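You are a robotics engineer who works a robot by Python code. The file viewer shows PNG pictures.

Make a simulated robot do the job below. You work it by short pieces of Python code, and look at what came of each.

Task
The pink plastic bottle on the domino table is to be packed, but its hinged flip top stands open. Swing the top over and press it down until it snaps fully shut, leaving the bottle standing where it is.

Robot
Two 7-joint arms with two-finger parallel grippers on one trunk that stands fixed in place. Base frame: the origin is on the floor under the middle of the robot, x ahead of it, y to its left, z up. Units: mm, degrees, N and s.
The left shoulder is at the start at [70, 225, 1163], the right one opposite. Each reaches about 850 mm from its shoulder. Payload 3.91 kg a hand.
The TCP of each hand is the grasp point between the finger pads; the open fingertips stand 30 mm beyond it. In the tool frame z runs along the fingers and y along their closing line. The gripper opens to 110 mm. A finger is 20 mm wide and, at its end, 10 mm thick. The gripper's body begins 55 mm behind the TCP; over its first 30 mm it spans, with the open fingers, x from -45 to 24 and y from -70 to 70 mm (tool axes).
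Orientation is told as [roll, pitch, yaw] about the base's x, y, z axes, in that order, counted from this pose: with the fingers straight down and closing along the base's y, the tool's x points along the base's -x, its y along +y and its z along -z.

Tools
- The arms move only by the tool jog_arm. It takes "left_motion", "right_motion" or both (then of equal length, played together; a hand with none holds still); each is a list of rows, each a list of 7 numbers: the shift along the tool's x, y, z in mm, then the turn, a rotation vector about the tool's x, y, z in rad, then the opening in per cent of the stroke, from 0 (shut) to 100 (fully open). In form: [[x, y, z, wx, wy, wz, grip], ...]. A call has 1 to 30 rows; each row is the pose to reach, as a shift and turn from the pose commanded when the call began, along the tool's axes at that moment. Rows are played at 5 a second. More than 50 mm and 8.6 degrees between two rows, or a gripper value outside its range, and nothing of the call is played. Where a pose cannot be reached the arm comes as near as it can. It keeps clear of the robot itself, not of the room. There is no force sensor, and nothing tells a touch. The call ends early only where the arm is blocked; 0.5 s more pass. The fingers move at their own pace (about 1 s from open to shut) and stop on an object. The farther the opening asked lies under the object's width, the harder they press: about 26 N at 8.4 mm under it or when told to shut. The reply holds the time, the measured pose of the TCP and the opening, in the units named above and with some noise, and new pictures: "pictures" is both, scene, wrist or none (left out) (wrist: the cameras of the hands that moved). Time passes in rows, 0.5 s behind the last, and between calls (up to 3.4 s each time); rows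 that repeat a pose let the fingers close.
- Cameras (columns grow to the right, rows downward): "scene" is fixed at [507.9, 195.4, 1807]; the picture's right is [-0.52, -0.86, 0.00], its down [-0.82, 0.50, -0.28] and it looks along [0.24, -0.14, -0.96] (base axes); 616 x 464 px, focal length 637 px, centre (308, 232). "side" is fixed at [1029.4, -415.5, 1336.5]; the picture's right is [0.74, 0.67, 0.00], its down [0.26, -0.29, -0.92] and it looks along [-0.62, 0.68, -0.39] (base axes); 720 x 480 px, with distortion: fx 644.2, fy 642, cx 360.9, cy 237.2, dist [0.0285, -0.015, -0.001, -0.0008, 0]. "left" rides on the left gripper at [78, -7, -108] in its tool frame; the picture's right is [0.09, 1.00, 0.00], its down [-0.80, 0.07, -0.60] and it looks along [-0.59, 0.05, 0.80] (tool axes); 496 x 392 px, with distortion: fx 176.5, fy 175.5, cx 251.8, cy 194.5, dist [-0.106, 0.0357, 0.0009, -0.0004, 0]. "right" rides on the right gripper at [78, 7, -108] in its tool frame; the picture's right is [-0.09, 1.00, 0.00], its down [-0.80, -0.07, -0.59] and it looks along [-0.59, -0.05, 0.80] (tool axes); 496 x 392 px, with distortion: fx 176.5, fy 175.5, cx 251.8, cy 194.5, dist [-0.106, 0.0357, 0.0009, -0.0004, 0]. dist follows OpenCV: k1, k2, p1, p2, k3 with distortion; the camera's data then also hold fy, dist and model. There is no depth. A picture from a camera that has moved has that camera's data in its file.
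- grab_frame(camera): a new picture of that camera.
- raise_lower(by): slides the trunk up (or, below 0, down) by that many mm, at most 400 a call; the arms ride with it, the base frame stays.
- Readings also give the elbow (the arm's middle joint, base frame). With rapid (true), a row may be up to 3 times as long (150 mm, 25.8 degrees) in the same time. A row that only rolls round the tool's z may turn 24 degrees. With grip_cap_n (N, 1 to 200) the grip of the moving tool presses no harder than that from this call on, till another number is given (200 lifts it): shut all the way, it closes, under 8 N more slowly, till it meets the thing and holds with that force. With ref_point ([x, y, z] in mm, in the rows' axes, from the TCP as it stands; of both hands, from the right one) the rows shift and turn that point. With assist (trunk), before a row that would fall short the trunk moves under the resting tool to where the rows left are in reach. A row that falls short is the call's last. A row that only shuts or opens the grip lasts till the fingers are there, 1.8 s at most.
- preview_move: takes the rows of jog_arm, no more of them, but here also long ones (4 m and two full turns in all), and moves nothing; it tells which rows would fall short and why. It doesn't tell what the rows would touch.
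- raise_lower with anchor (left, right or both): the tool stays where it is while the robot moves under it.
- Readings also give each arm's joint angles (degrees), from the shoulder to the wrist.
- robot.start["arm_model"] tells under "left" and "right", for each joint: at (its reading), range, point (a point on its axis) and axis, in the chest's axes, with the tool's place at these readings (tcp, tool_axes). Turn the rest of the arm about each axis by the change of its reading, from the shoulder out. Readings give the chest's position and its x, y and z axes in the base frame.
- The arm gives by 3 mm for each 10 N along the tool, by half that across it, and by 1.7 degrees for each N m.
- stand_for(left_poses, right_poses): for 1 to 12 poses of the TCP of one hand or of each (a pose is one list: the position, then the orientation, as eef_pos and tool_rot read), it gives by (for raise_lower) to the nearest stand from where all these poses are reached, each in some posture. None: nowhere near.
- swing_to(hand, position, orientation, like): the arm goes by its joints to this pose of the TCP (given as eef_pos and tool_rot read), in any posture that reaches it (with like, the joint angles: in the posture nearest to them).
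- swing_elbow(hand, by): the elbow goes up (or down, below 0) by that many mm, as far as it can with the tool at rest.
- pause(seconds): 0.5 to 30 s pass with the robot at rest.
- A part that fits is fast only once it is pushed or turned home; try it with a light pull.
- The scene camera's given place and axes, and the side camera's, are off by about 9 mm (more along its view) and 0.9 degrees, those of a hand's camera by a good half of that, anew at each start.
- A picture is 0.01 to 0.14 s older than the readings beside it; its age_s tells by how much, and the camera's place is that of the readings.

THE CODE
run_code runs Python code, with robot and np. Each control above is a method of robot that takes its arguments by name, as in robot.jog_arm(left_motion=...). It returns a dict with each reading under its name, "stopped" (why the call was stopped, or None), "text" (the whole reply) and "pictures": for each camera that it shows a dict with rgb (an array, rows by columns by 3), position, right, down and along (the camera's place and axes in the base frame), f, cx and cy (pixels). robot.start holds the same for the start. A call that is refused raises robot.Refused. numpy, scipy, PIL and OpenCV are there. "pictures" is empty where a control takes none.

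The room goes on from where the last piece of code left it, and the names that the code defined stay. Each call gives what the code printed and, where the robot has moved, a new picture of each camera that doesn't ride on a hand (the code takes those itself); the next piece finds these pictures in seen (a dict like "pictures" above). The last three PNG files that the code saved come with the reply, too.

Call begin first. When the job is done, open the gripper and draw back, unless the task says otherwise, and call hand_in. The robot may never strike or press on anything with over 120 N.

Request:
begin()

```text
The code runs in /workdir/runs/start0.
t: 0.0
left_eef_pos: [462.0, 236.2, 1203.5]
left_tool_rot: [0.0, 0.1, 0.1]
left_gripper_width: 109.7
left_joint angles: [162.5, 22.3, -145.0, 90.6, -83.8, 61.8, 127.8]
left_elbow: [169.8, 328.7, 1429.3]
right_eef_pos: [495.2, -128.8, 1156.4]
right_tool_rot: [0.0, 0.0, -0.2]
right_gripper_width: 110.2
right_joint angles: [145.7, 17.5, -125.8, 85.3, -83.7, 52.6, 143.5]
right_elbow: [242.4, -304.8, 1394.9]
trunk travel left (down, up): [-658.0, 282.0]
chest position: [5.5, 0.8, 1162.9]
chest axes: [[1.0, -0.0002, -0.0038], [0.0002, 1.0, -0.0004], [0.0038, 0.0004, 1.0]]
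at 0 s; pictures: scene, side
```

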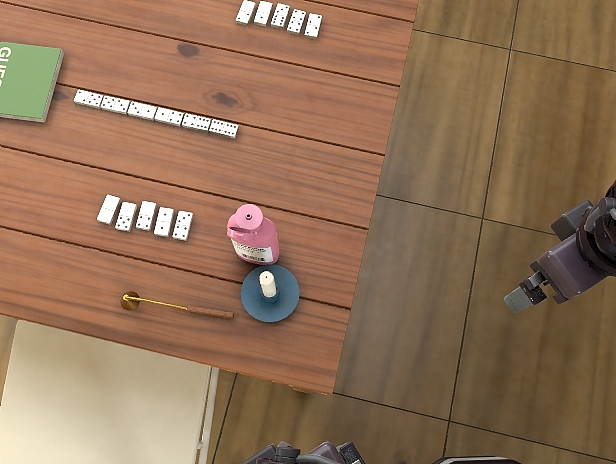

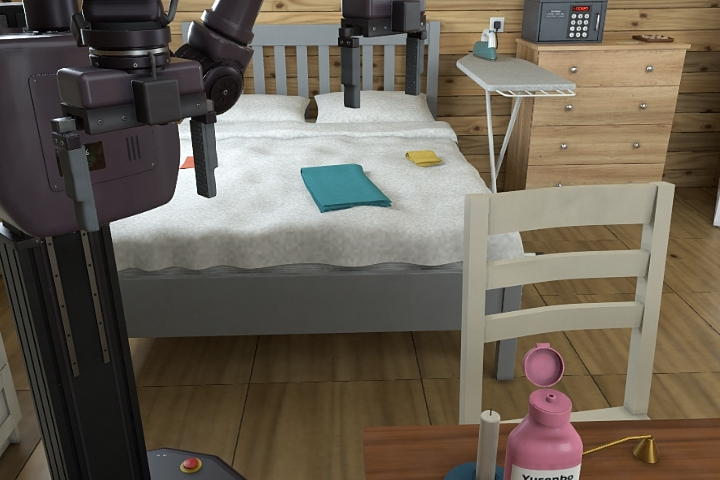

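```python
from PIL import Image
import cv2
print(robot.start.keys())
print(robot.start['arm_model'])
for k,v in robot.start['pictures'].items():
    print(k,{a:b for a,b in v.items() if a!='rgb'})
def crop(p,box,s,name):
    im=Image.fromarray(np.asarray(p['rgb']).astype(np.uint8)).crop(box)
    im=im.resize((im.width*s,im.height*s),Image.LANCZOS); im.save(name)
P=robot.start['pictures']
crop(P['scene'],(200,180,330,340),6,'a.png')
crop(P['side'],(440,320,680,480),5,'b.png')
r=robot.grab_frame(camera='left')
print(r.keys()); print(r['text'])
l=r['pictures']['left']
r=robot.grab_frame(camera='right')
rr=r['pictures']['right']
Image.fromarray(np.hstack([l['rgb'],rr['rgb']])).resize((1984,784)).save('c.png')
```

```text
dict_keys(['stopped', 'text', 't', 'left_eef_pos', 'left_tool_rot', 'left_gripper_width', 'left_joint angles', 'left_elbow', 'right_eef_pos', 'right_tool_rot', 'right_gripper_width', 'right_joint angles', 'right_elbow', 'trunk travel left (down, up)', 'chest position', 'chest axes', 'pictures', 'arm_model'])
{'left': {'at': [162.5, 22.32, -145.01, 90.64, -83.82, 61.76, 127.8], 'range': [[-66.0, 170.0], [-23.0, 147.0], [-147.0, 147.0], [2.0, 144.0], [-84.0, 84.0], [-115.0, 115.0], [-172.0, 172.0]], 'point': [[65.5, 154.6, 0.5], [65.5, 224.6, 0.5], [90.3, 258.7, 80.0], [164.9, 327.8, 264.9], [411.1, 182.8, 269.6], [451.8, 235.0, 234.4], [452.2, 235.1, 179.4]], 'axis': [[0.0, -1.0, -0.0004], [-0.9549, -0.0001, 0.297], [-0.2748, -0.3794, -0.8835], [0.4552, 0.7581, -0.4671], [-0.2842, -0.3734, -0.883], [-0.7899, 0.6132, -0.0051], [-0.0068, -0.0004, 1.0]], 'slides': [False, False, False, False, False, False, False], 'tcp': [453.1, 235.1, 44.4], 'tool_axes': [[-1.0, 0.0003, -0.0068], [0.0003, 1.0, 0.0004], [0.0068, 0.0004, -1.0]]}, 'right': {'at': [145.68, 17.48,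 -125.82, 85.35, -83.74, 52.56, 143.47], 'range': [[-66.0, 170.0], [-23.0, 147.0], [-147.0, 147.0], [2.0, 144.0], [-84.0, 84.0], [-115.0, 115.0], [-172.0, 172.0]], 'point': [[65.5, -155.4, 0.4], [65.5, -225.4, 0.4], [113.7, -252.5, 71.4], [238.4, -300.2, 234.7], [436.8, -94.7, 233.1], [485.0, -130.2, 187.9], [485.3, -130.2, 132.9]], 'axis': [[0.0, -1.0, -0.0004], [0.828, 0.0002, -0.5607], [0.5348, -0.3007, 0.7897], [-0.5729, 0.5579, 0.6004], [0.4826, -0.3625, 0.7973], [0.596, 0.8029, 0.0042], [0.0069, 0.0001, -1.0]], 'slides': [False, False, False, False, False, False, False], 'tcp': [486.3, -130.1, -2.1], 'tool_axes': [[-1.0, 0.0009, -0.0069], [0.0009, 1.0, 0.0001], [0.0069, 0.0001, -1.0]]}}
scene {'position': array([ 507.9,  195.4, 1807. ]), 'right': array([-0.5173, -0.8558,  0.    ]), 'down': array([-0.8215,  0.4965, -0.2803]), 'along': array([ 0.2399, -0.145 , -0.9599]), 'f': 637.4, 'cx': 308.0, 'cy': 232.0, 'age_s': 0.077}
right {'position': array([ 417.2, -122.1, 1264.9]), 'right': array([ 8.96e-02,  9.96e-01, -4.00e-04]), 'down': array([ 0.8021, -0.0719,  0.5929]), 'along': array([ 0.5905, -0.0534, -0.8053]), 'f': 176.5, 'cx': 251.8, 'cy': 194.5, 'fy': 175.5, 'dist': array([-0.106 ,  0.0357,  0.0009, -0.0004,  0.    ]), 'model': 'radial', 'age_s': 0.054}
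left {'position': array([ 383.2,  228.6, 1310.6]), 'right': array([-8.790e-02,  9.962e-01,  5.000e-04]), 'down': array([0.8015, 0.0705, 0.5939]), 'along': array([ 0.5916,  0.0527, -0.8046]), 'f': 176.5, 'cx': 251.8, 'cy': 194.5, 'fy': 175.5, 'dist': array([-0.106 ,  0.0357,  0.0009, -0.0004,  0.    ]), 'model': 'radial', 'age_s': 0.038}
side {'position': array([1029.4, -415.5, 1336.5]), 'right': array([0.7387, 0.6741, 0.    ]), 'down': array([ 0.2609, -0.2859, -0.9221]), 'along': array([-0.6215,  0.6811, -0.387 ]), 'f': 644.2, 'cx': 360.9, 'cy': 237.2, 'fy': 642.0, 'dist': array([ 0.0285, -0.015 , -0.001 , -0.0008,  0.    ]), 'model': 'radial', 'age_s': 0.09}
dict_keys(['stopped', 'text', 'taken', 'pictures'])
taken
at 0 s; pictures: a.png, b.png, c.png
```

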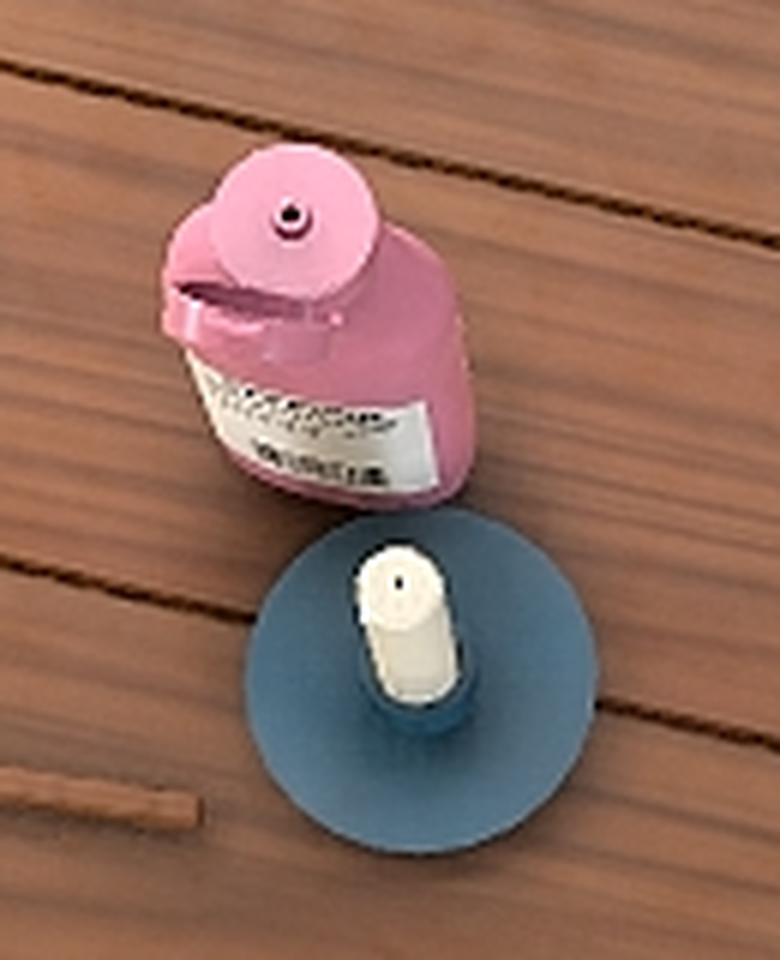

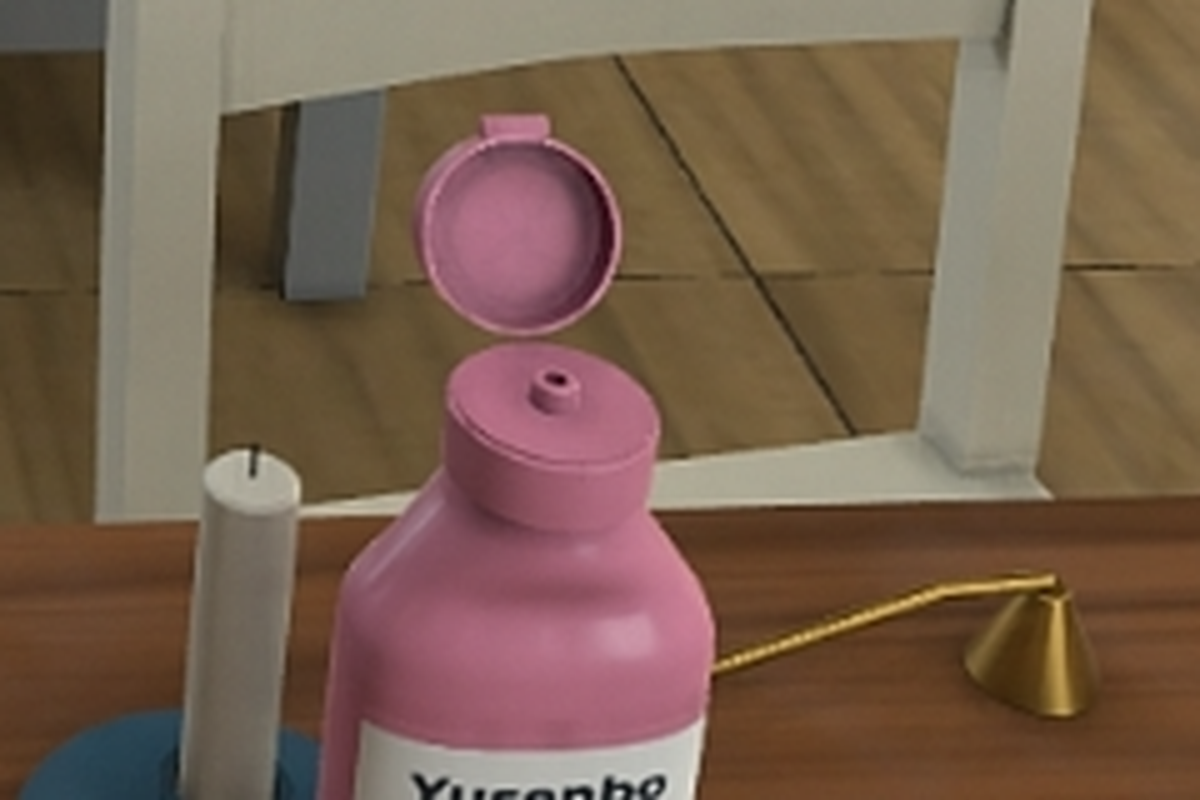

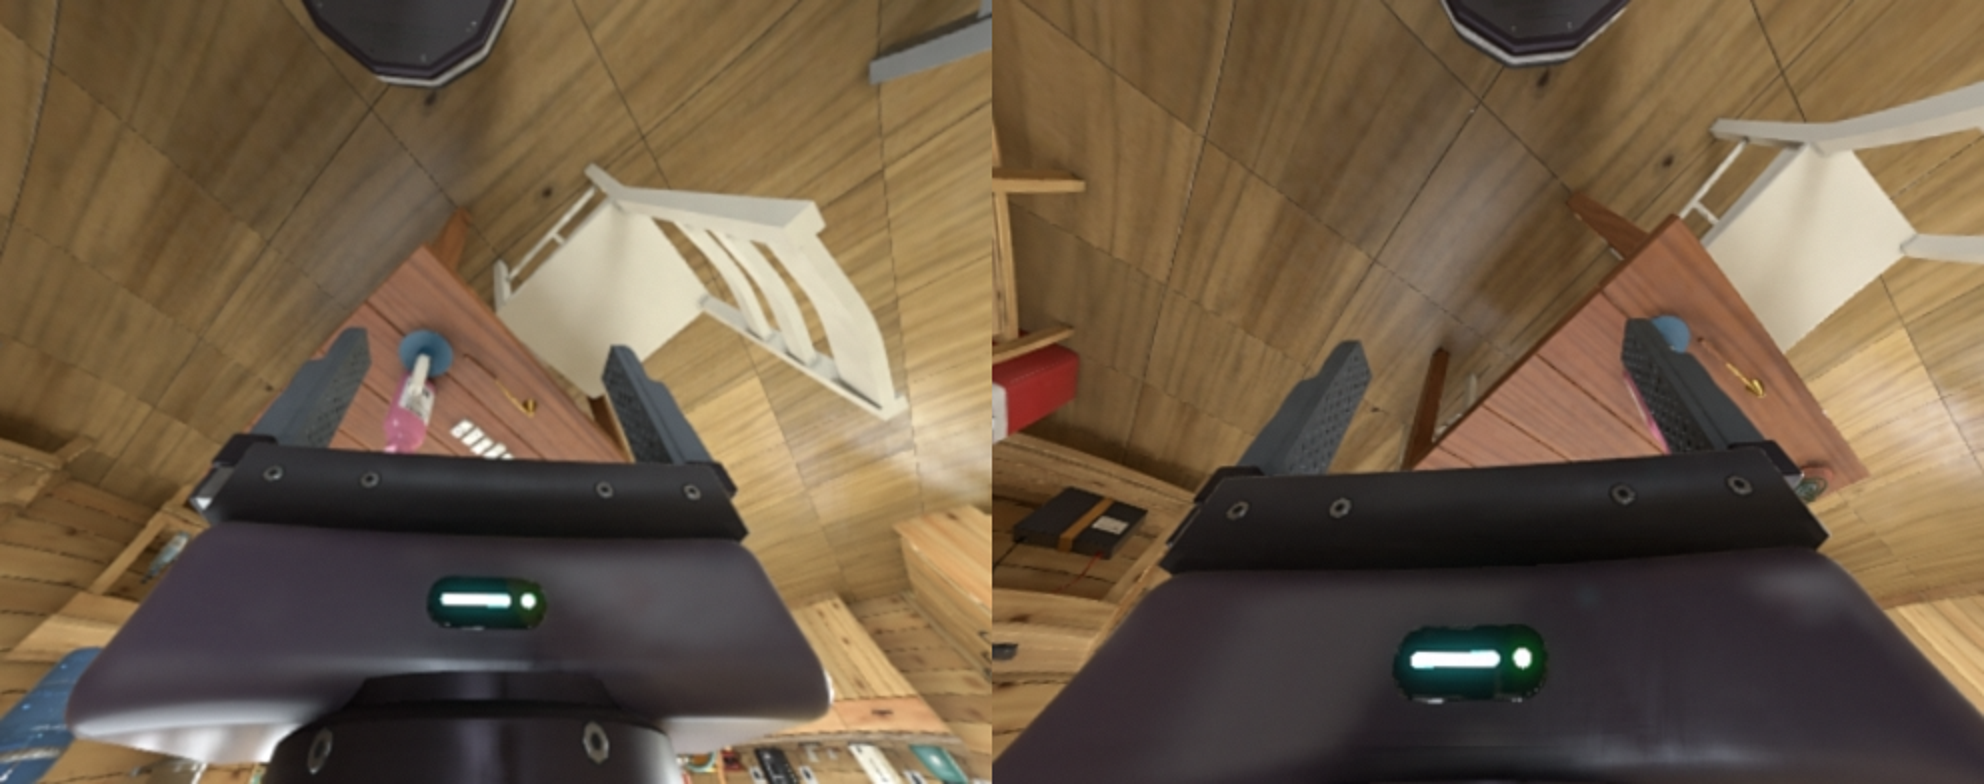

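```python
def ray(p,u,v):
    fx=p['f']; fy=p.get('fy',fx)
    if 'dist' in p:
        K=np.array([[fx,0,p['cx']],[0,fy,p['cy']],[0,0,1.]])
        x,y=cv2.undistortPointsIter(np.array([[[u,v]]],float),K,np.array(p['dist'],float),None,None,(3,100,1e-9))[0,0]
    else:
        x=(u-p['cx'])/fx; y=(v-p['cy'])/fy
    d=x*np.array(p['right'])+y*np.array(p['down'])+np.array(p['along'])
    return np.array(p['position'],float),d/np.linalg.norm(d)
def tri(*obs):
    A=np.zeros((3,3)); b=np.zeros(3); R=[ray(*o) for o in obs]
    for o,d in R:
        M=np.eye(3)-np.outer(d,d); A+=M; b+=M@o
    X=np.linalg.solve(A,b)
    return X.round(1),[round(float(np.linalg.norm(np.cross(X-o,d))),1) for o,d in R]
def proj(p,X):
    X=np.atleast_2d(np.array(X,float))-np.array(p['position'])
    c=np.stack([X@np.array(p['right']),X@np.array(p['down']),X@np.array(p['along'])],1)
    fx=p['f']; fy=p.get('fy',fx)
    K=np.array([[fx,0,p['cx']],[0,fy,p['cy']],[0,0,1.]])
    return cv2.projectPoints(c,np.zeros(3),np.zeros(3),K,np.array(p.get('dist',np.zeros(5)),float))[0][:,0]
def onz(p,u,v,z):
    o,d=ray(p,u,v); return (o+d*(z-o[2])/d[2]).round(1)
S=P['scene']; D=P['side']
sc=lambda x,y:(S,200+x/6,180+y/6)
sd=lambda x,y:(D,440+x/5,320+y/5)
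print('nozzle',tri(sc(290,214),sd(555,379)))
print('wick',tri(sc(399,582),sd(254,450)))
print('candle top',tri(sc(400,587),sd(252,482)))
print('tab',tri(sc(180,315),sd(516,120)))
print('snuffer',tri((S,126,296),sd(1052,582)))
print('corner', tri((S,333,393),(D,363,427)))
print('corner l', tri((S,333,393),(l,423/2,245/2),(rr,(1677-992)/2,215/2)))
```

```text
nozzle (array([798.3, 125.3, 923.5]), [3.9, 3.9])
wick (array([720.6, 144.6, 853.8]), [3.5, 3.5])
candle top (array([721.2, 144.5, 844.9]), [3.4, 3.4])
tab (array([773.2, 159.4, 960.5]), [1.6, 1.6])
snuffer (array([840.6, 358.3, 750.7]), [6.9, 6.9])
corner (array([522.5, 141. , 722.3]), [2.4, 2.4])
corner l (array([523.3, 126.7, 746.9]), [14.3, 11.9, 6.2])
at 0 s; pictures: none, as the robot has not moved
```

```python
from scipy.spatial.transform import Rotation as Rot, Slerp
print('chair top L',tri((D,468,196),(l,812/2,205/2)))
print('chair top R',tri((D,672,184),(l,900/2,405/2)))
R0=np.diag([-1.,1,-1])
def rpy2R(r): return Rot.from_euler('xyz',r,degrees=True).as_matrix()@R0
def R2rpy(R): return Rot.from_matrix(R@R0).as_euler('xyz',degrees=True)
def aim(az,dn,roll=0):
    # fingers point to azimuth az, dn degrees below horizontal; roll 0 = camera below, 180 = camera above
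    az,dn=np.radians([az,dn])
    z=np.array([np.cos(az)*np.cos(dn),np.sin(az)*np.cos(dn),-np.sin(dn)])
    y=np.array([-np.sin(az),np.cos(az),0]); x=np.cross(y,z)
    return np.stack([x,y,z],1)@Rot.from_euler('z',roll,degrees=True).as_matrix()
def pose(p,R): return [float(v) for v in list(p)+list(R2rpy(R))]
for az in (36,45,55):
  for dn in (0,15,30):
    for roll in (0,180):
        r=robot.stand_for(right_poses=[pose([790,118,840],aim(az,dn,roll))])
        print(az,dn,roll,r['text'][:150].replace('\n',' | '))
```

```text
chair top L (array([406.2, 550.4, 938.7]), [9.8, 9.8])
chair top R (array([657.2, 886.3, 927.1]), [16.2, 16.2])
code3:18: UserWarning: Gimbal lock detected. Setting third angle to zero since it is not possible to uniquely determine all angles.
  r=robot.stand_for(right_poses=[pose([790,118,840],aim(az,dn,roll))])
36 0 0 by: -300.0
36 0 180 by: -300.0
36 15 0 by: -200.0
36 15 180 by: -200.0
36 30 0 by: None
36 30 180 by: None
45 0 0 by: -300.0
45 0 180 by: -300.0
45 15 0 by: -300.0
45 15 180 by: -300.0
45 30 0 by: None
45 30 180 by: None
55 0 0 by: None
55 0 180 by: None
55 15 0 by: None
55 15 180 by: None
55 30 0 by: None
55 30 180 by: None
at 0 s; pictures: scene, side
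```

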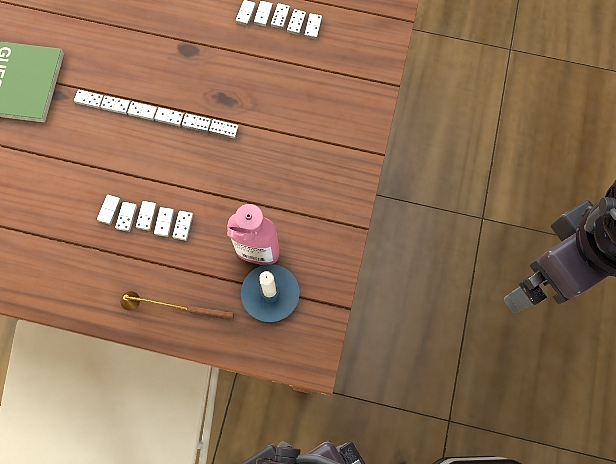

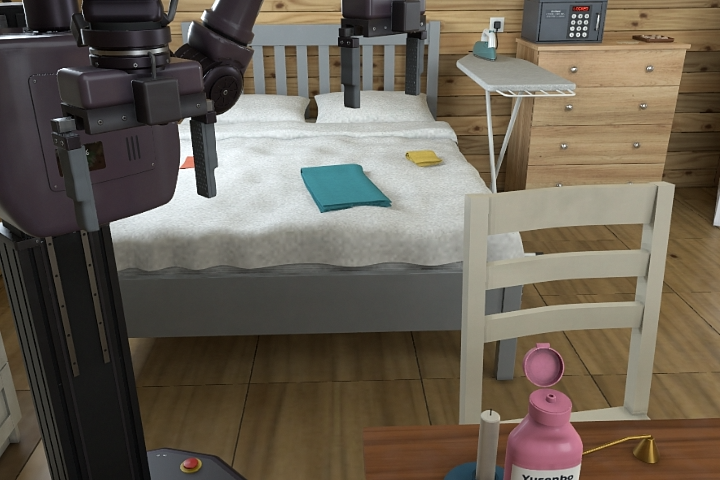

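```python
import warnings; warnings.filterwarnings('ignore')
from scipy.optimize import least_squares
AM=robot.start['arm_model']
def fk(h,q,cz=1162.9,full=False):
    m=AM[h]; R=np.eye(3); t=np.zeros(3); pts=[]
    for i in range(7):
        p=np.array(m['point'][i]); a=np.array(m['axis'][i]); a=a/np.linalg.norm(a)
        pts.append(R@p+t)
        Ri=Rot.from_rotvec(a*np.radians(q[i]-m['at'][i])).as_matrix()
        t=t+R@(p-Ri@p); R=R@Ri
    C=np.array(robot.start['chest axes']).T; c=np.array([5.5,0.8,cz])
    T=C@(R@np.array(m['tcp'])+t)+c; RR=C@R@np.array(m['tool_axes']).T
    if full: return T,RR,[C@p+c for p in pts]
    return T,RR
for h in('left','right'):
    T,RR,pts=fk(h,AM[h]['at'],full=True); print(T,R2rpy(RR),pts[3])
def ik(h,p,R,cz,n=12,q0=None,seed=0):
    rg=np.array(AM[h]['range']); rng=np.random.default_rng(seed); out=[]
    mid=rg.mean(1); half=(rg[:,1]-rg[:,0])/2
    def f(q):
        T,RR=fk(h,q,cz)
        return np.r_[T-p,200*Rot.from_matrix(RR@R.T).as_rotvec(),0.5*((q-mid)/half)**3]
    for k in range(n):
        s=rng.uniform(rg[:,0]+5,rg[:,1]-5) if q0 is None or k else np.clip(q0,rg[:,0]+.1,rg[:,1]-.1)
        r=least_squares(f,s,bounds=(rg[:,0],rg[:,1]),max_nfev=80)
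        if np.linalg.norm(r.fun[:6])<1.5 and not any(np.abs(r.x-o).max()<8 for o in out): out.append(r.x)
    return out
for cz in (900,980):
  for az,dn in ((36,0),(36,10),(42,5)):
    for roll in (0,180):
        for q in ik('right',np.array([790,118,840.]),aim(az,dn,roll),cz,n=8):
            print(cz,az,dn,roll,q.round(),fk('right',q,cz,True)[2][3].round())
```

```text
[ 458.81574  235.82714 1205.48418] [-2.88813236e-05 -1.71888100e-01 -2.86130414e-02] [ 171.47218  328.67298 1427.04226]
[ 491.766  -129.3981 1159.0041] [-0.01722857 -0.17763197 -0.06292939] [ 244.73182 -299.3538  1396.81416]
900 36 0 0 [ 75.   4. -72.  51.   0.  -8.  68.] [ 363. -228.  828.]
900 36 0 0 [ 70.   2. -61.  51.  -4.  -8.  56.] [ 357. -219.  807.]
900 36 0 180 [ 86.   6. -95.  51.   7.  -9. -90.] [ 370. -234.  876.]
900 36 0 180 [  68.    1.  -55.   51.   -5.   -9. -130.] [ 353. -212.  797.]
900 36 0 180 [ 55. -23.   1.  50. -18. -20. 172.] [ 308. -108.  756.]
900 36 0 180 [  72.    3.  -66.   51.   -2.   -8. -119.] [ 360. -223.  816.]
900 36 0 180 [  81.    6.  -85.   51.    4.   -9. -100.] [ 368. -234.  854.]
900 36 10 0 [ 80.   4. -71.  50. -14. -12.  72.] [ 368. -226.  852.]
900 36 10 180 [ 91.   5. -95.  50.  -7.  -9. -85.] [ 372. -232.  902.]
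900 36 10 180 [  70.   -1.  -48.   49.  -18.  -18. -132.] [ 357. -203.  810.]
900 36 10 180 [ 85.   5. -83.  50. -11. -10. -96.] [ 371. -232.  877.]
900 42 5 0 [ 78.   5. -71.  48. -10.  -2.  69.] [ 366. -230.  844.]
900 42 5 180 [ 87.   6. -93.  48.  -1.  -0. -89.] [ 371. -236.  885.]
900 42 5 180 [  72.    2.  -56.   47.  -16.   -5. -125.] [ 361. -218.  820.]
900 42 5 180 [ 59. -23.   8.  45. -26. -27. 170.] [ 319. -110.  775.]
900 42 5 180 [  80.    5.  -77.   48.   -8.   -1. -105.] [ 368. -233.  855.]
980 36 0 0 [ 68.   1. -73.  44.   7.  -2.  63.] [ 351. -212.  873.]
980 36 0 180 [ 76.   2. -94.  43.  14.  -5. -96.] [ 362. -216.  907.]
980 36 0 180 [  66.    0.  -67.   44.    4.   -2. -123.] [ 348. -208.  864.]
980 36 0 180 [ 51. -23.   4.  42. -20. -11. 165.] [ 299. -109.  822.]
980 36 0 180 [  73.    2.  -86.   44.   11.   -4. -104.] [ 359. -216.  893.]
980 36 10 0 [ 72.   2. -73.  46.  -6.  -9.  67.] [ 359. -218.  894.]
980 36 10 180 [ 79.   3. -89.  46.  -2.  -8. -96.] [ 366. -223.  924.]
980 36 10 180 [  67.    0.  -59.   46.  -10.  -10. -127.] [ 351. -208.  872.]
980 36 10 180 [ 53. -23.   2.  45. -16. -24. 168.] [ 303. -108.  828.]
980 42 5 0 [ 71.   2. -72.  43.  -3.   3.  64.] [ 357. -217.  888.]
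980 42 5 180 [ 78.   3. -91.  43.   5.   3. -98.] [ 365. -221.  915.]
980 42 5 180 [  70.    2.  -68.   43.   -5.    2. -119.] [ 355. -215.  882.]
980 42 5 180 [ 55. -22.  11.  39. -27. -19. 163.] [ 312. -114.  838.]
at 0 s; pictures: none, as the robot has not moved
```

```python
for cz in (980,):
  for az,dn in ((-10,45),(-30,30),(-30,45),(-50,30),(-50,45),(-20,55)):
    for roll in (0,180):
        for q in ik('left',np.array([790,135,950.]),aim(az,dn,roll),cz,n=6):
            print(cz,az,dn,roll,q.round(),fk('left',q,cz,True)[2][3].round())
```

```text
980 -10 45 0 [105.  15. -87.  40. -62.  -8. 104.] [ 356.  282. 1059.]
980 -10 45 0 [ 120.  -23.  129.   47.   51.   11. -132.] [ 322.  122. 1109.]
980 -10 45 0 [ 78.   4. -12.  45. -53. -69.  52.] [368. 244. 937.]
980 -10 45 180 [  77.    4.  -10.   46.  -52.  -70. -130.] [368. 241. 933.]
980 -10 45 180 [ 73. -15.   5.  51.  39. -76. 137.] [355. 150. 915.]
980 -10 45 180 [108.  15. -95.  42. -60.  -2. -71.] [ 353.  282. 1070.]
980 -30 30 0 [ 98.  31. -83.  59. -43.   1.  89.] [ 336.  362. 1019.]
980 -30 30 0 [ 115.  -23.  118.   53.   57.  -22. -147.] [ 332.  124. 1090.]
980 -30 30 0 [ 90.  29. -65.  56. -50.  -7.  78.] [343. 354. 987.]
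980 -30 30 180 [  70.    9.   -6.   53.  -59.  -47. -142.] [356. 271. 897.]
980 -30 30 180 [  90.   29.  -65.   56.  -50.   -7. -102.] [343. 353. 987.]
980 -30 45 0 [109.  16. -99.  36. -56.  18.  91.] [ 351.  287. 1071.]
980 -30 45 0 [ 109.  -12.  106.   24.   68.  -11. -129.] [ 353.  181. 1074.]
980 -30 45 0 [105.  14. -86.  31. -62.   9.  81.] [ 357.  280. 1057.]
980 -30 45 180 [  84.    4.   -1.   32.  -61.  -62. -147.] [371. 248. 966.]
980 -30 45 180 [ 109.   16. -102.   37.  -54.   20.  -87.] [ 350.  288. 1074.]
980 -50 30 0 [101.  24. -91.  39. -44.  32.  74.] [ 348.  330. 1034.]
980 -50 30 0 [  93.  -15.   62.   34.   52.  -73. -116.] [ 364.  164. 1003.]
980 -50 30 180 [  88.    9.    3.   16.  -67.  -39. -167.] [367. 275. 988.]
980 -50 30 180 [ 102.   25.  -95.   41.  -40.   33. -102.] [ 346.  333. 1038.]
980 -50 45 0 [ 110.   10. -126.   25.  -35.   55.   93.] [ 355.  261. 1073.]
980 -50 45 0 [ 93. -10.  40.  23.  38. -80. -89.] [ 368.  187. 1009.]
980 -50 45 180 [ 111.   10. -127.   26.  -34.   54.  -85.] [ 354.  263. 1074.]
980 -20 55 0 [ 114.    0. -135.   24.  -49.   43.  117.] [ 351.  213. 1090.]
980 -20 55 0 [ 88.  -0.   1.  26. -47. -76.  29.] [372. 225. 988.]
980 -20 55 180 [ 115.    1. -136.   25.  -48.   44.  -62.] [ 350.  216. 1092.]
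980 -20 55 180 [  90.    1.   -2.   21.  -51.  -72. -147.] [ 371.  229. 1003.]
at 0 s; pictures: none, as the robot has not moved
```

```python
r=robot.raise_lower(by=-190); print(r['text'])
cz=r['chest position'][2]
pR=np.array([560,-90,960.]); RR_=aim(36,10,180)
sols=ik('right',pR,RR_,cz,n=8,q0=[79,3,-89,46,-2,-8,-96])
for q in sols: print(q.round(),fk('right',q,cz,True)[2][3].round())
```

```text
t: 2.9
left_eef_pos: [461.7, 236.4, 1012.7]
left_tool_rot: [0.0, 0.1, 0.1]
left_gripper_width: 109.7
left_joint angles: [162.4, 22.4, -145.1, 90.7, -83.7, 61.7, 127.9]
left_elbow: [171.6, 330.6, 1237.6]
right_eef_pos: [495.1, -128.7, 966.8]
right_tool_rot: [-0.1, 0.1, -0.1]
right_gripper_width: 110.2
right_joint angles: [145.4, 17.4, -125.7, 85.2, -83.9, 52.4, 143.3]
right_elbow: [244.6, -299.9, 1208.1]
trunk travel left (down, up): [-468.0, 472.0]
chest position: [3.1, 0.6, 973.3]
chest axes: [[1.0, 0.0, -0.0037], [0.0, 1.0, -0.0004], [0.0037, 0.0004, 1.0]]
[ 61.  62. -49. 125. -30. -23. -88.] [ 213. -482.  910.]
[ 118.   65. -114.  126.  -10.  -20.  -75.] [ 199. -490. 1033.]
[  37.   39.  -15.  124.  -51.  -31. -102.] [ 230. -407.  796.]
[ 53.  57. -38. 125. -35. -25. -91.] [ 217. -470.  881.]
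[-37. 125.  36. 126.   4. -20. -66.] [ 192. -464. 1109.]
at 3 s; pictures: scene, side
```

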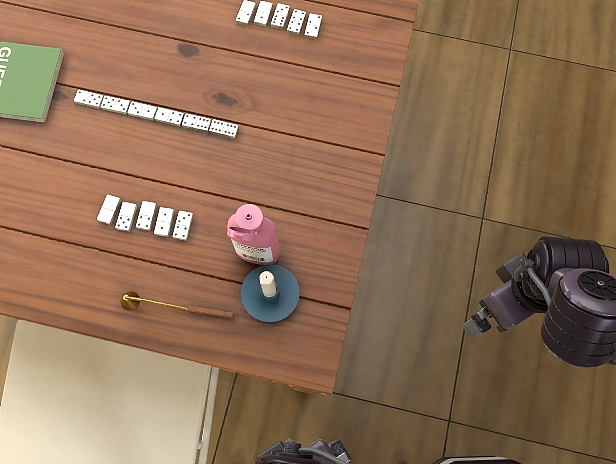

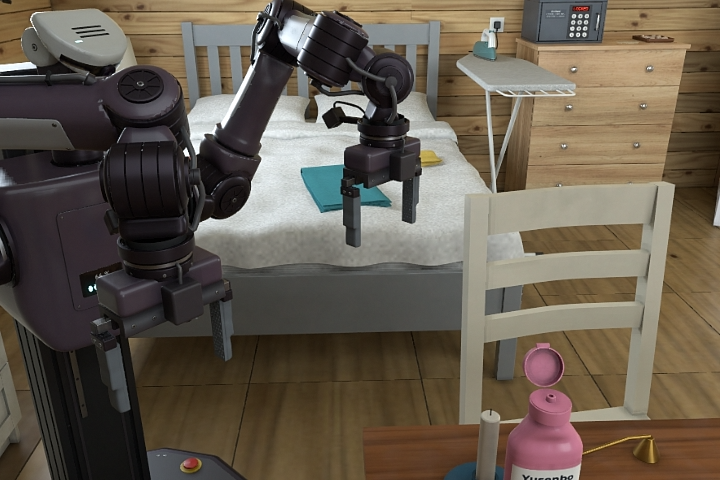

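```python
pR=np.array([600,-70,970.]); RR_=aim(36,10,180)
sols=ik('right',pR,RR_,cz,n=1,q0=[95,55,-90,115,-15,-20,-80]); print(sols)
r=robot.swing_to(hand='right',position=pR.tolist(),orientation=R2rpy(RR_).tolist(),like=sols[0].tolist()); print(r['text'])
CMD={'right':(pR.copy(),RR_.copy())}
def save(p,name,s=2,box=None):
    im=Image.fromarray(np.asarray(p['rgb']).astype(np.uint8))
    if box: im=im.crop(box)
    im.resize((im.width*s,im.height*s),Image.LANCZOS).save(name)
def grab(c): return robot.grab_frame(camera=c)['pictures'][c]
V1=grab('right'); save(V1,'a.png')
```

```text
[array([ 74.3385129 ,  56.0206762 , -62.09197862, 116.40188659,
       -27.35727939, -22.30960405, -87.27045468])]
t: 8.6
left_eef_pos: [462.3, 235.2, 1012.5]
left_tool_rot: [0.0, 0.1, 0.1]
left_gripper_width: 109.7
left_joint angles: [162.4, 22.4, -145.0, 90.7, -83.6, 61.6, 128.0]
left_elbow: [172.2, 328.8, 1237.1]
right_eef_pos: [600.9, -68.8, 970.6]
right_tool_rot: [-0.8, 79.9, -144.9]
right_gripper_width: 110.2
right_joint angles: [79.9, 57.3, -68.3, 117.0, -25.4, -22.0, -84.8]
right_elbow: [246.1, -467.6, 949.4]
trunk travel left (down, up): [-468.0, 472.0]
chest position: [4.0, -0.1, 974.6]
chest axes: [[1.0, 0.0, -0.0038], [0.0, 1.0, 0.0003], [0.0038, -0.0003, 1.0]]
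at 9 s; pictures: scene, side, a.png
```

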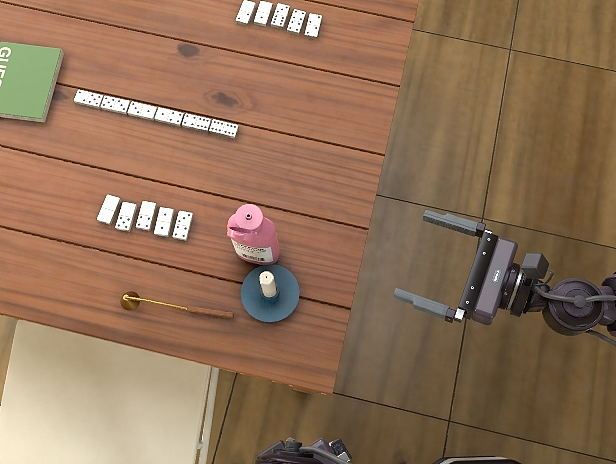

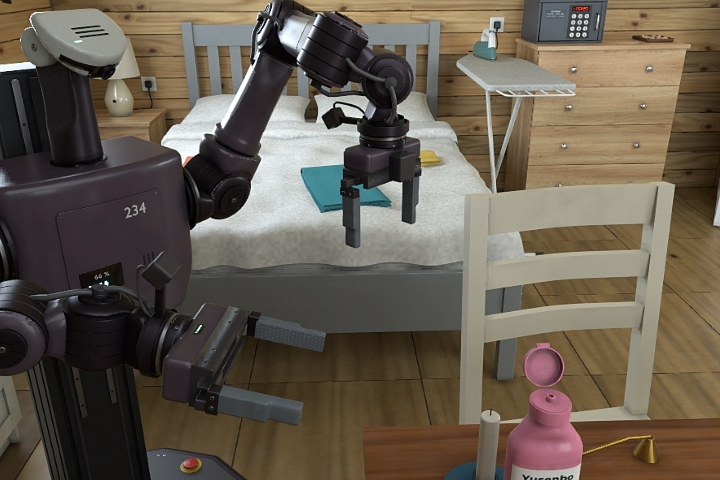

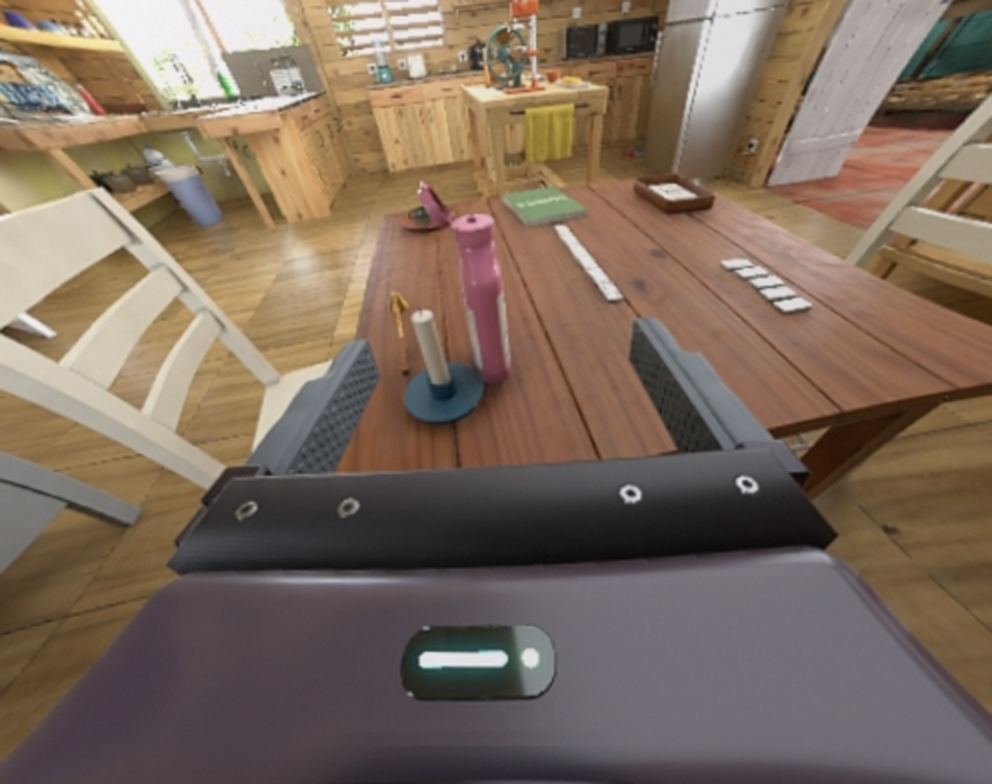

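```python
GR={'right':100,'left':100}
def rows_for(h,wps,step=20,dstep=5):
    p0,R0_=CMD[h]; rows=[]; pa,Ra=p0,R0_; g=GR[h]
    for w in wps:
        pb=np.array(w[0],float); Rb=Ra if w[1] is None else w[1]
        if len(w)>2: g=w[2]
        rv=Rot.from_matrix(Ra.T@Rb).as_rotvec()
        n=max(1,int(np.ceil(max(np.linalg.norm(pb-pa)/step,np.degrees(np.linalg.norm(rv))/dstep)-1e-6)))
        for i in range(1,n+1):
            p=pa+(pb-pa)*i/n; R=Ra@Rot.from_rotvec(rv*i/n).as_matrix()
            rows.append([float(v) for v in list(R0_.T@(p-p0))+list(Rot.from_matrix(R0_.T@R).as_rotvec())+[g]])
        pa,Ra=pb,Rb
    return rows,pa,Ra,g
def go(h,wps,step=20,dstep=5,**kw):
    rows,p,R,g=rows_for(h,wps,step,dstep)
    r=robot.jog_arm(**{h+'_motion':rows},**kw)
    GR[h]=g
    pm=np.array(r[h+'_eef_pos']); Rm=rpy2R(r[h+'_tool_rot'])
    err=np.degrees(np.linalg.norm(Rot.from_matrix(Rm@R.T).as_rotvec()))
    print(h,'t',r['t'],'stopped',r['stopped'],'pos',pm,'err',(pm-p).round(1),'rot err %.1f'%err,'w',r[h+'_gripper_width'],'q',r[h+'_joint angles'],'elbow',r[h+'_elbow'],'cz',r['chest position'][2])
    if r['stopped']: print(r['text']); CMD[h]=(pm,Rm)
    else: CMD[h]=(p,R)
    return r
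r=go('right',[([680,-20,920],aim(40,5,180))])
V2=grab('right'); save(V2,'a.png')
r=go('right',[([690,30,900],aim(38,0,180))])
V3=grab('right'); save(V3,'b.png')
```

```text
right t 10.3 stopped None pos [678.4 -20.1 920.9] err [-1.6 -0.1  0.9] rot err 0.3 w 110.2 q [73.8, 42.5, -73.6, 97.0, -8.9, -14.3, -100.6] elbow [298.6, -414.5, 912.7] cz 974.6
right t 11.4 stopped None pos [688.8  31.1 898.3] err [-1.2  1.1 -1.7] rot err 0.2 w 110.2 q [70.0, 33.3, -76.4, 91.6, 2.8, -17.9, -107.7] elbow [319.0, -371.2, 888.1] cz 973.6
at 11 s; pictures: scene, side, a.png, b.png
```

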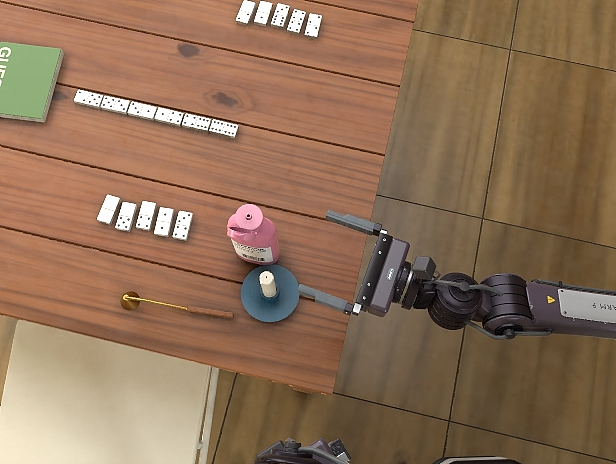

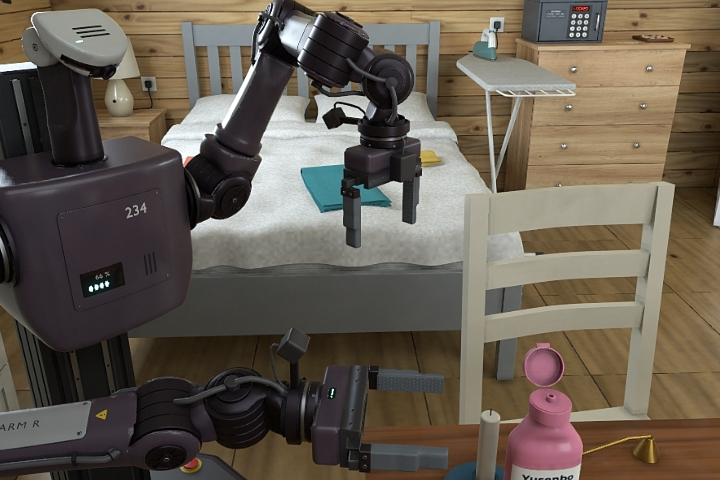

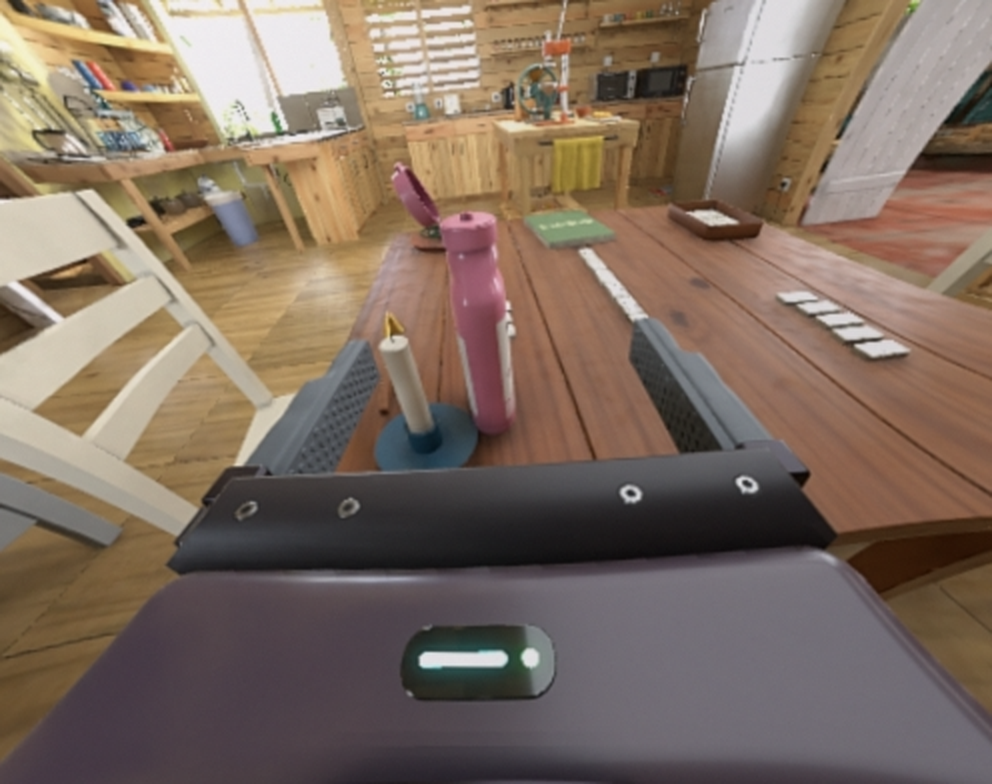

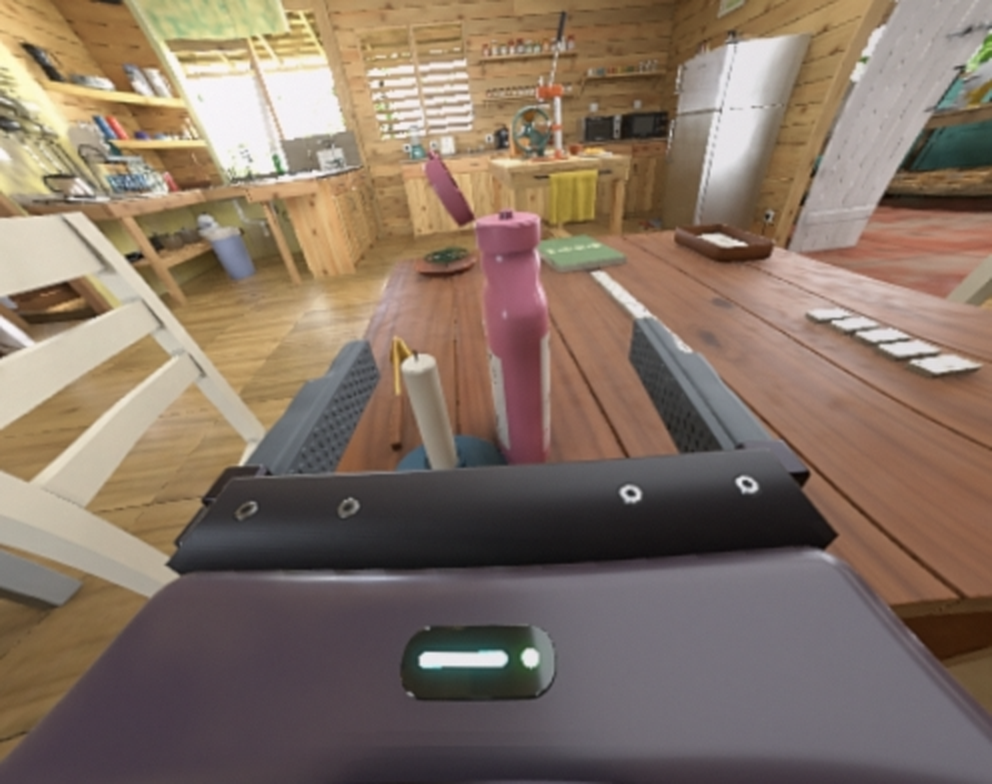

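```python
seenA=seen
r=go('right',[([700,35,1000],aim(38,25,180)),([765,85,1020],aim(38,35,180))])
V4=grab('right'); save(V4,'a.png',6,(170,110,330,250))
save(V3,'b.png',6,(170,60,330,250))
save(V2,'c.png',6,(170,60,330,250))
```

```text
right t 14.3 stopped None pos [ 766.4   86.7 1021.5] err [1.4 1.7 1.5] rot err 0.4 w 110.2 q [110.1, -10.5, -78.9, 16.4, -56.2, 6.9, -96.1] elbow [340.5, -150.3, 1076.4] cz 971.8
at 14 s; pictures: scene, side, a.png, b.png, c.png
```

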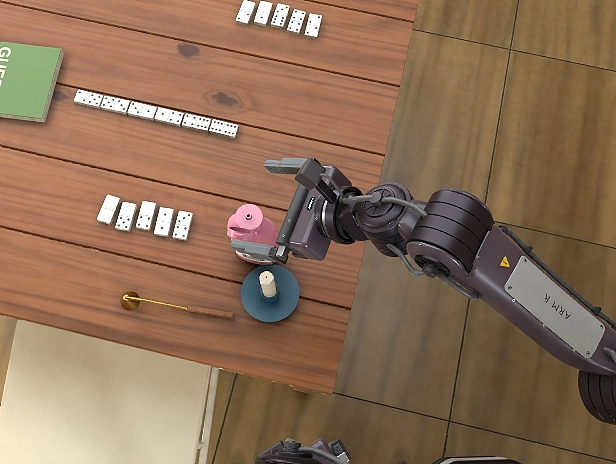

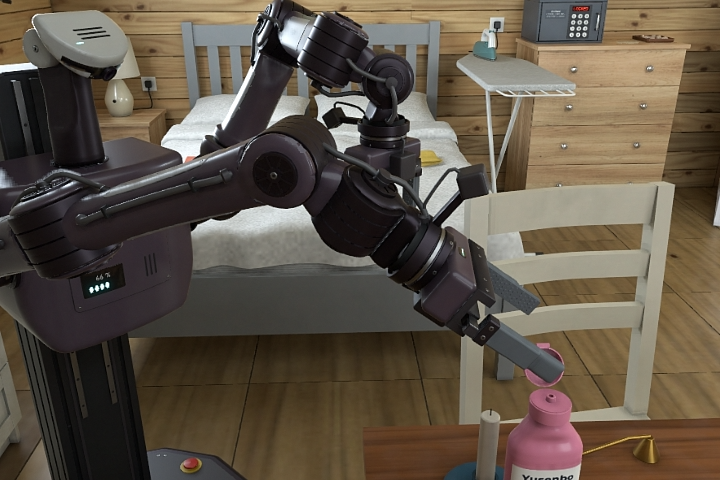

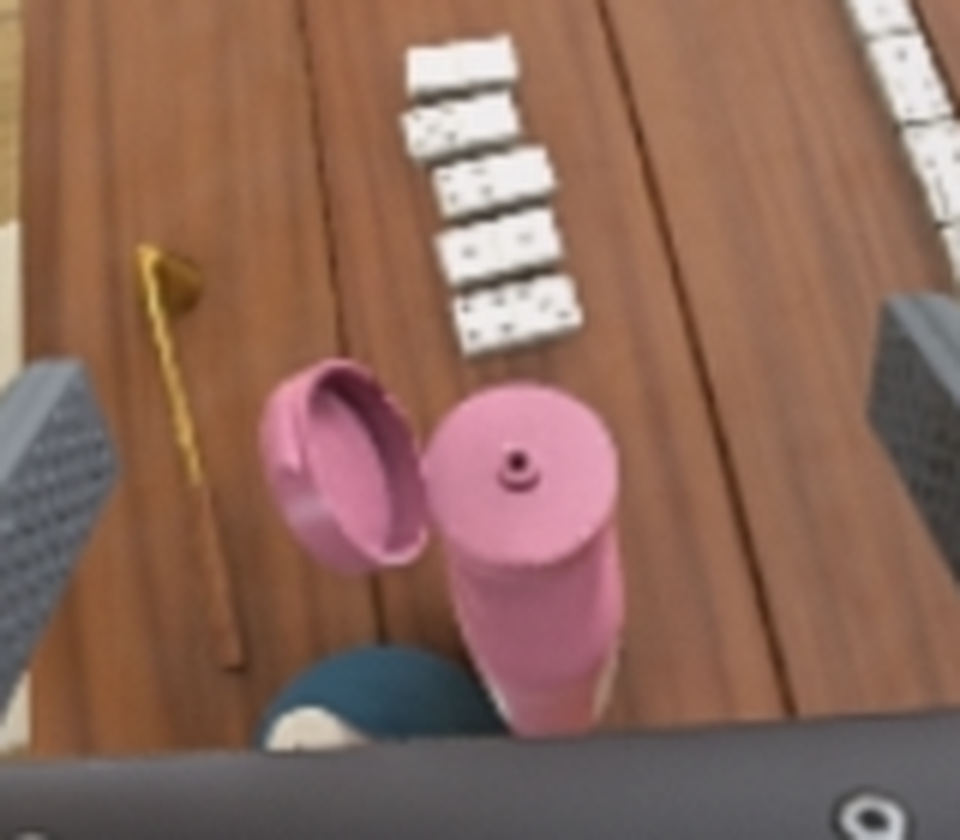

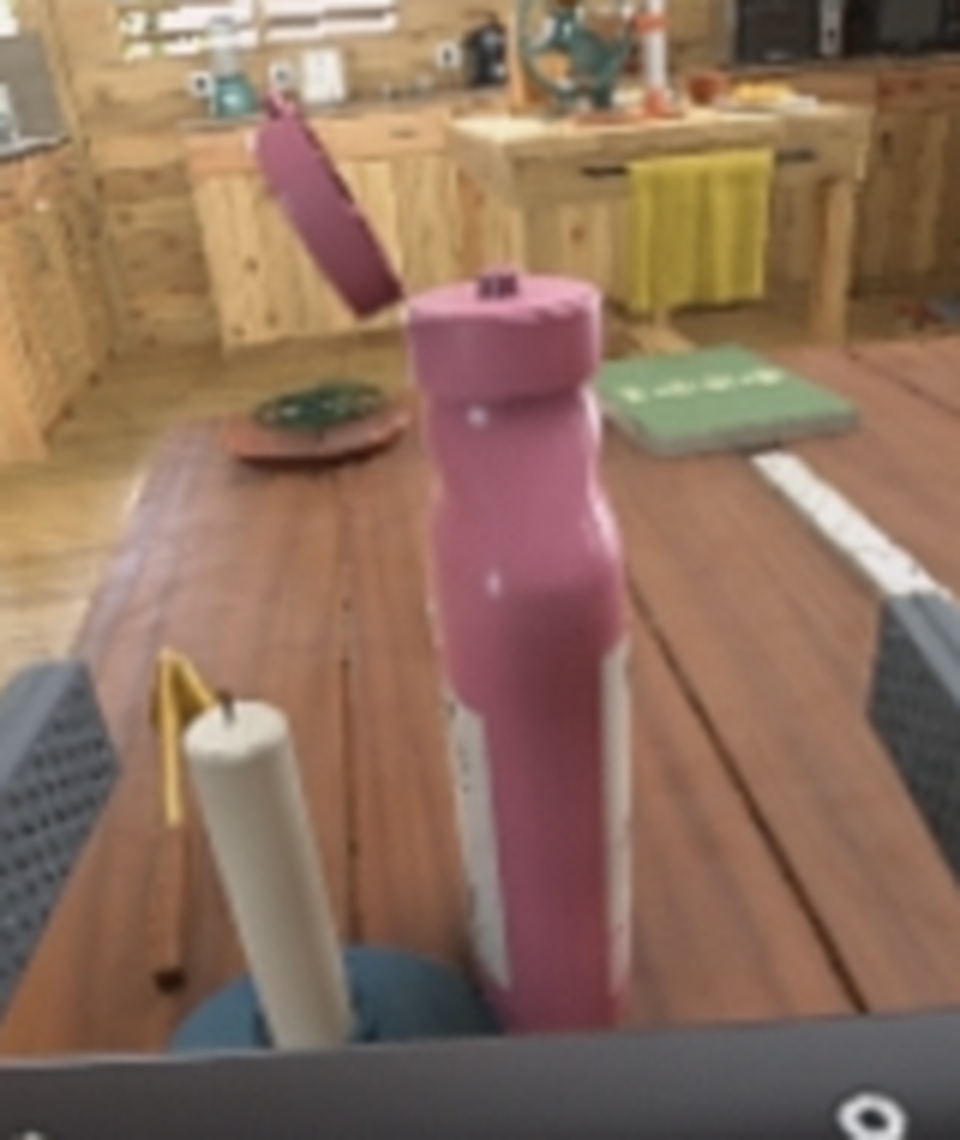

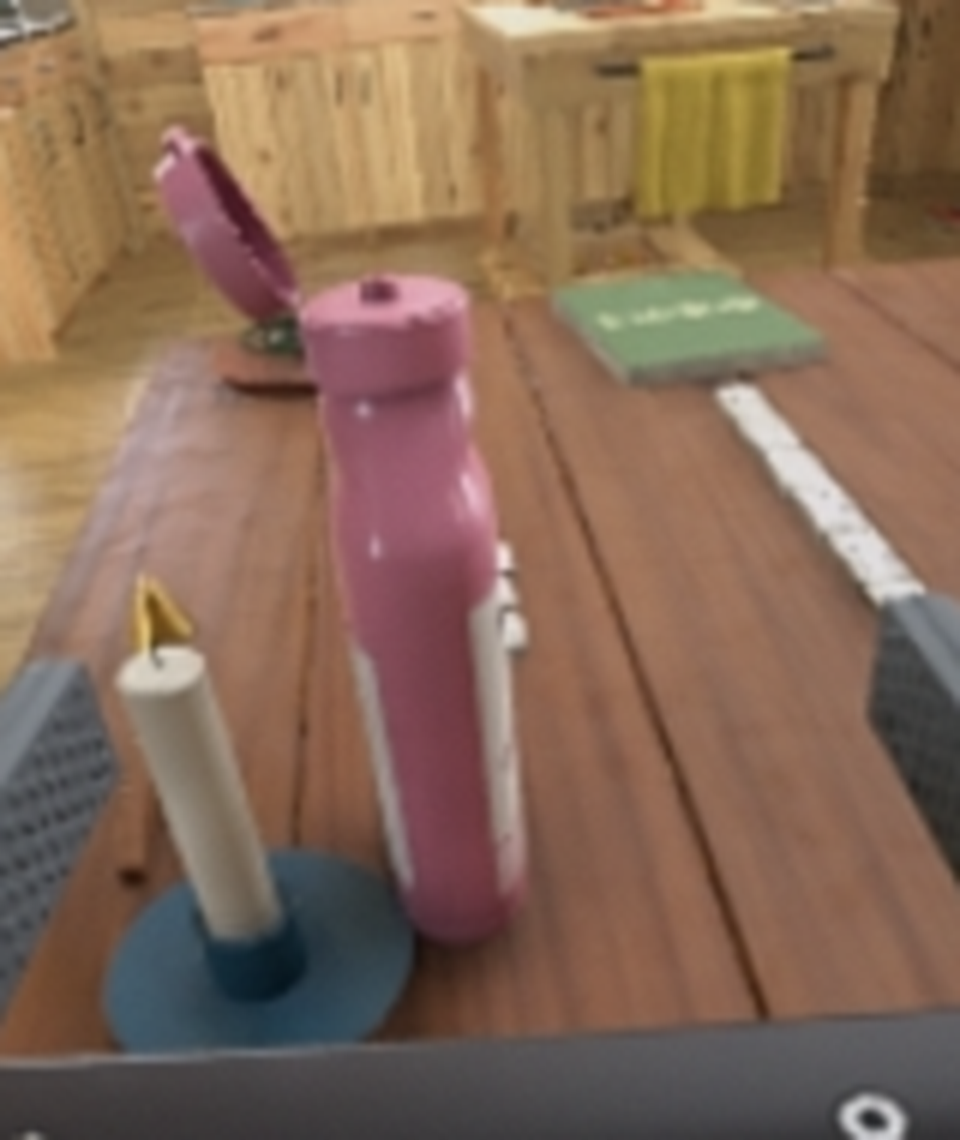

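```python
v4=lambda x,y:(V4,170+x/6,110+y/6)
v3=lambda x,y:(V3,170+x/6,60+y/6)
v2=lambda x,y:(V2,170+x/6,60+y/6)
noz=[v4(518,461),v3(497,273),v2(377,279)]
print('nozzle',tri(*noz),tri(*noz,sc(290,214),sd(555,379)))
capc=[v4(521,474),v3(503,297),v2(386,304)]
print('cap centre',tri(*capc),tri(*capc,sc(295,221),sd(553,402)))
tab=[v4(284,440),v3(275,97),v2(175,130)]
print('tab',tri(*tab),tri(*tab,sd(516,118)))
can=[v3(236,728),v2(161,671),(V1,423/2,316/2)]
print('candle',tri(*can),tri(*can,sc(400,587),sd(252,482)))
print('snuffer',tri(v4(147,250),v3(170,652),v2(148,580)))
print('handle end',tri(v4(232,665),v3(170,978),v2(132,877)))
C=tri(*capc)[0]
for pt in [v4(424,474),v4(617,474),v4(521,383),v4(521,566),v3(408,305),v3(600,290)]:
    q=onz(*pt,C[2]); print(q,np.linalg.norm(q-C).round(1))
```

```text
nozzle (array([793.7, 107.1, 940.6]), [0.2, 1.1, 1.2]) (array([799.6, 115.9, 934.4]), [7.8, 5.2, 4.6, 11.4, 6.7])
cap centre (array([793.5, 105.8, 935.3]), [0.4, 0.7, 0.5]) (array([799.7, 115. , 928.9]), [8.1, 5.7, 4.3, 11.9, 7.0])
tab (array([764.4, 133.8, 977.4]), [0.6, 1.7, 1.5]) (array([771.3, 140.3, 974.1]), [7.8, 1.7, 4.3, 8.6])
candle (array([713.5, 120.1, 868.1]), [1.2, 0.7, 0.6]) (array([724.7, 141.2, 852.2]), [2.5, 2.2, 3.8, 8.0, 2.9])
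snuffer (array([834.7, 339.4, 770.4]), [0.1, 1.0, 1.0])
handle end (array([717.3, 202.2, 743.8]), [0.7, 1.6, 1.0])
[781.7 123.5 935.3] 21.3
[804.6  89.2 935.3] 20.0
[810.9 118.3 935.3] 21.4
[776.5  94.5 935.3] 20.4
[780.4 120.1 935.3] 19.4
[803.5  87.5 935.3] 20.9
at 14 s; pictures: none, as the robot has not moved
```

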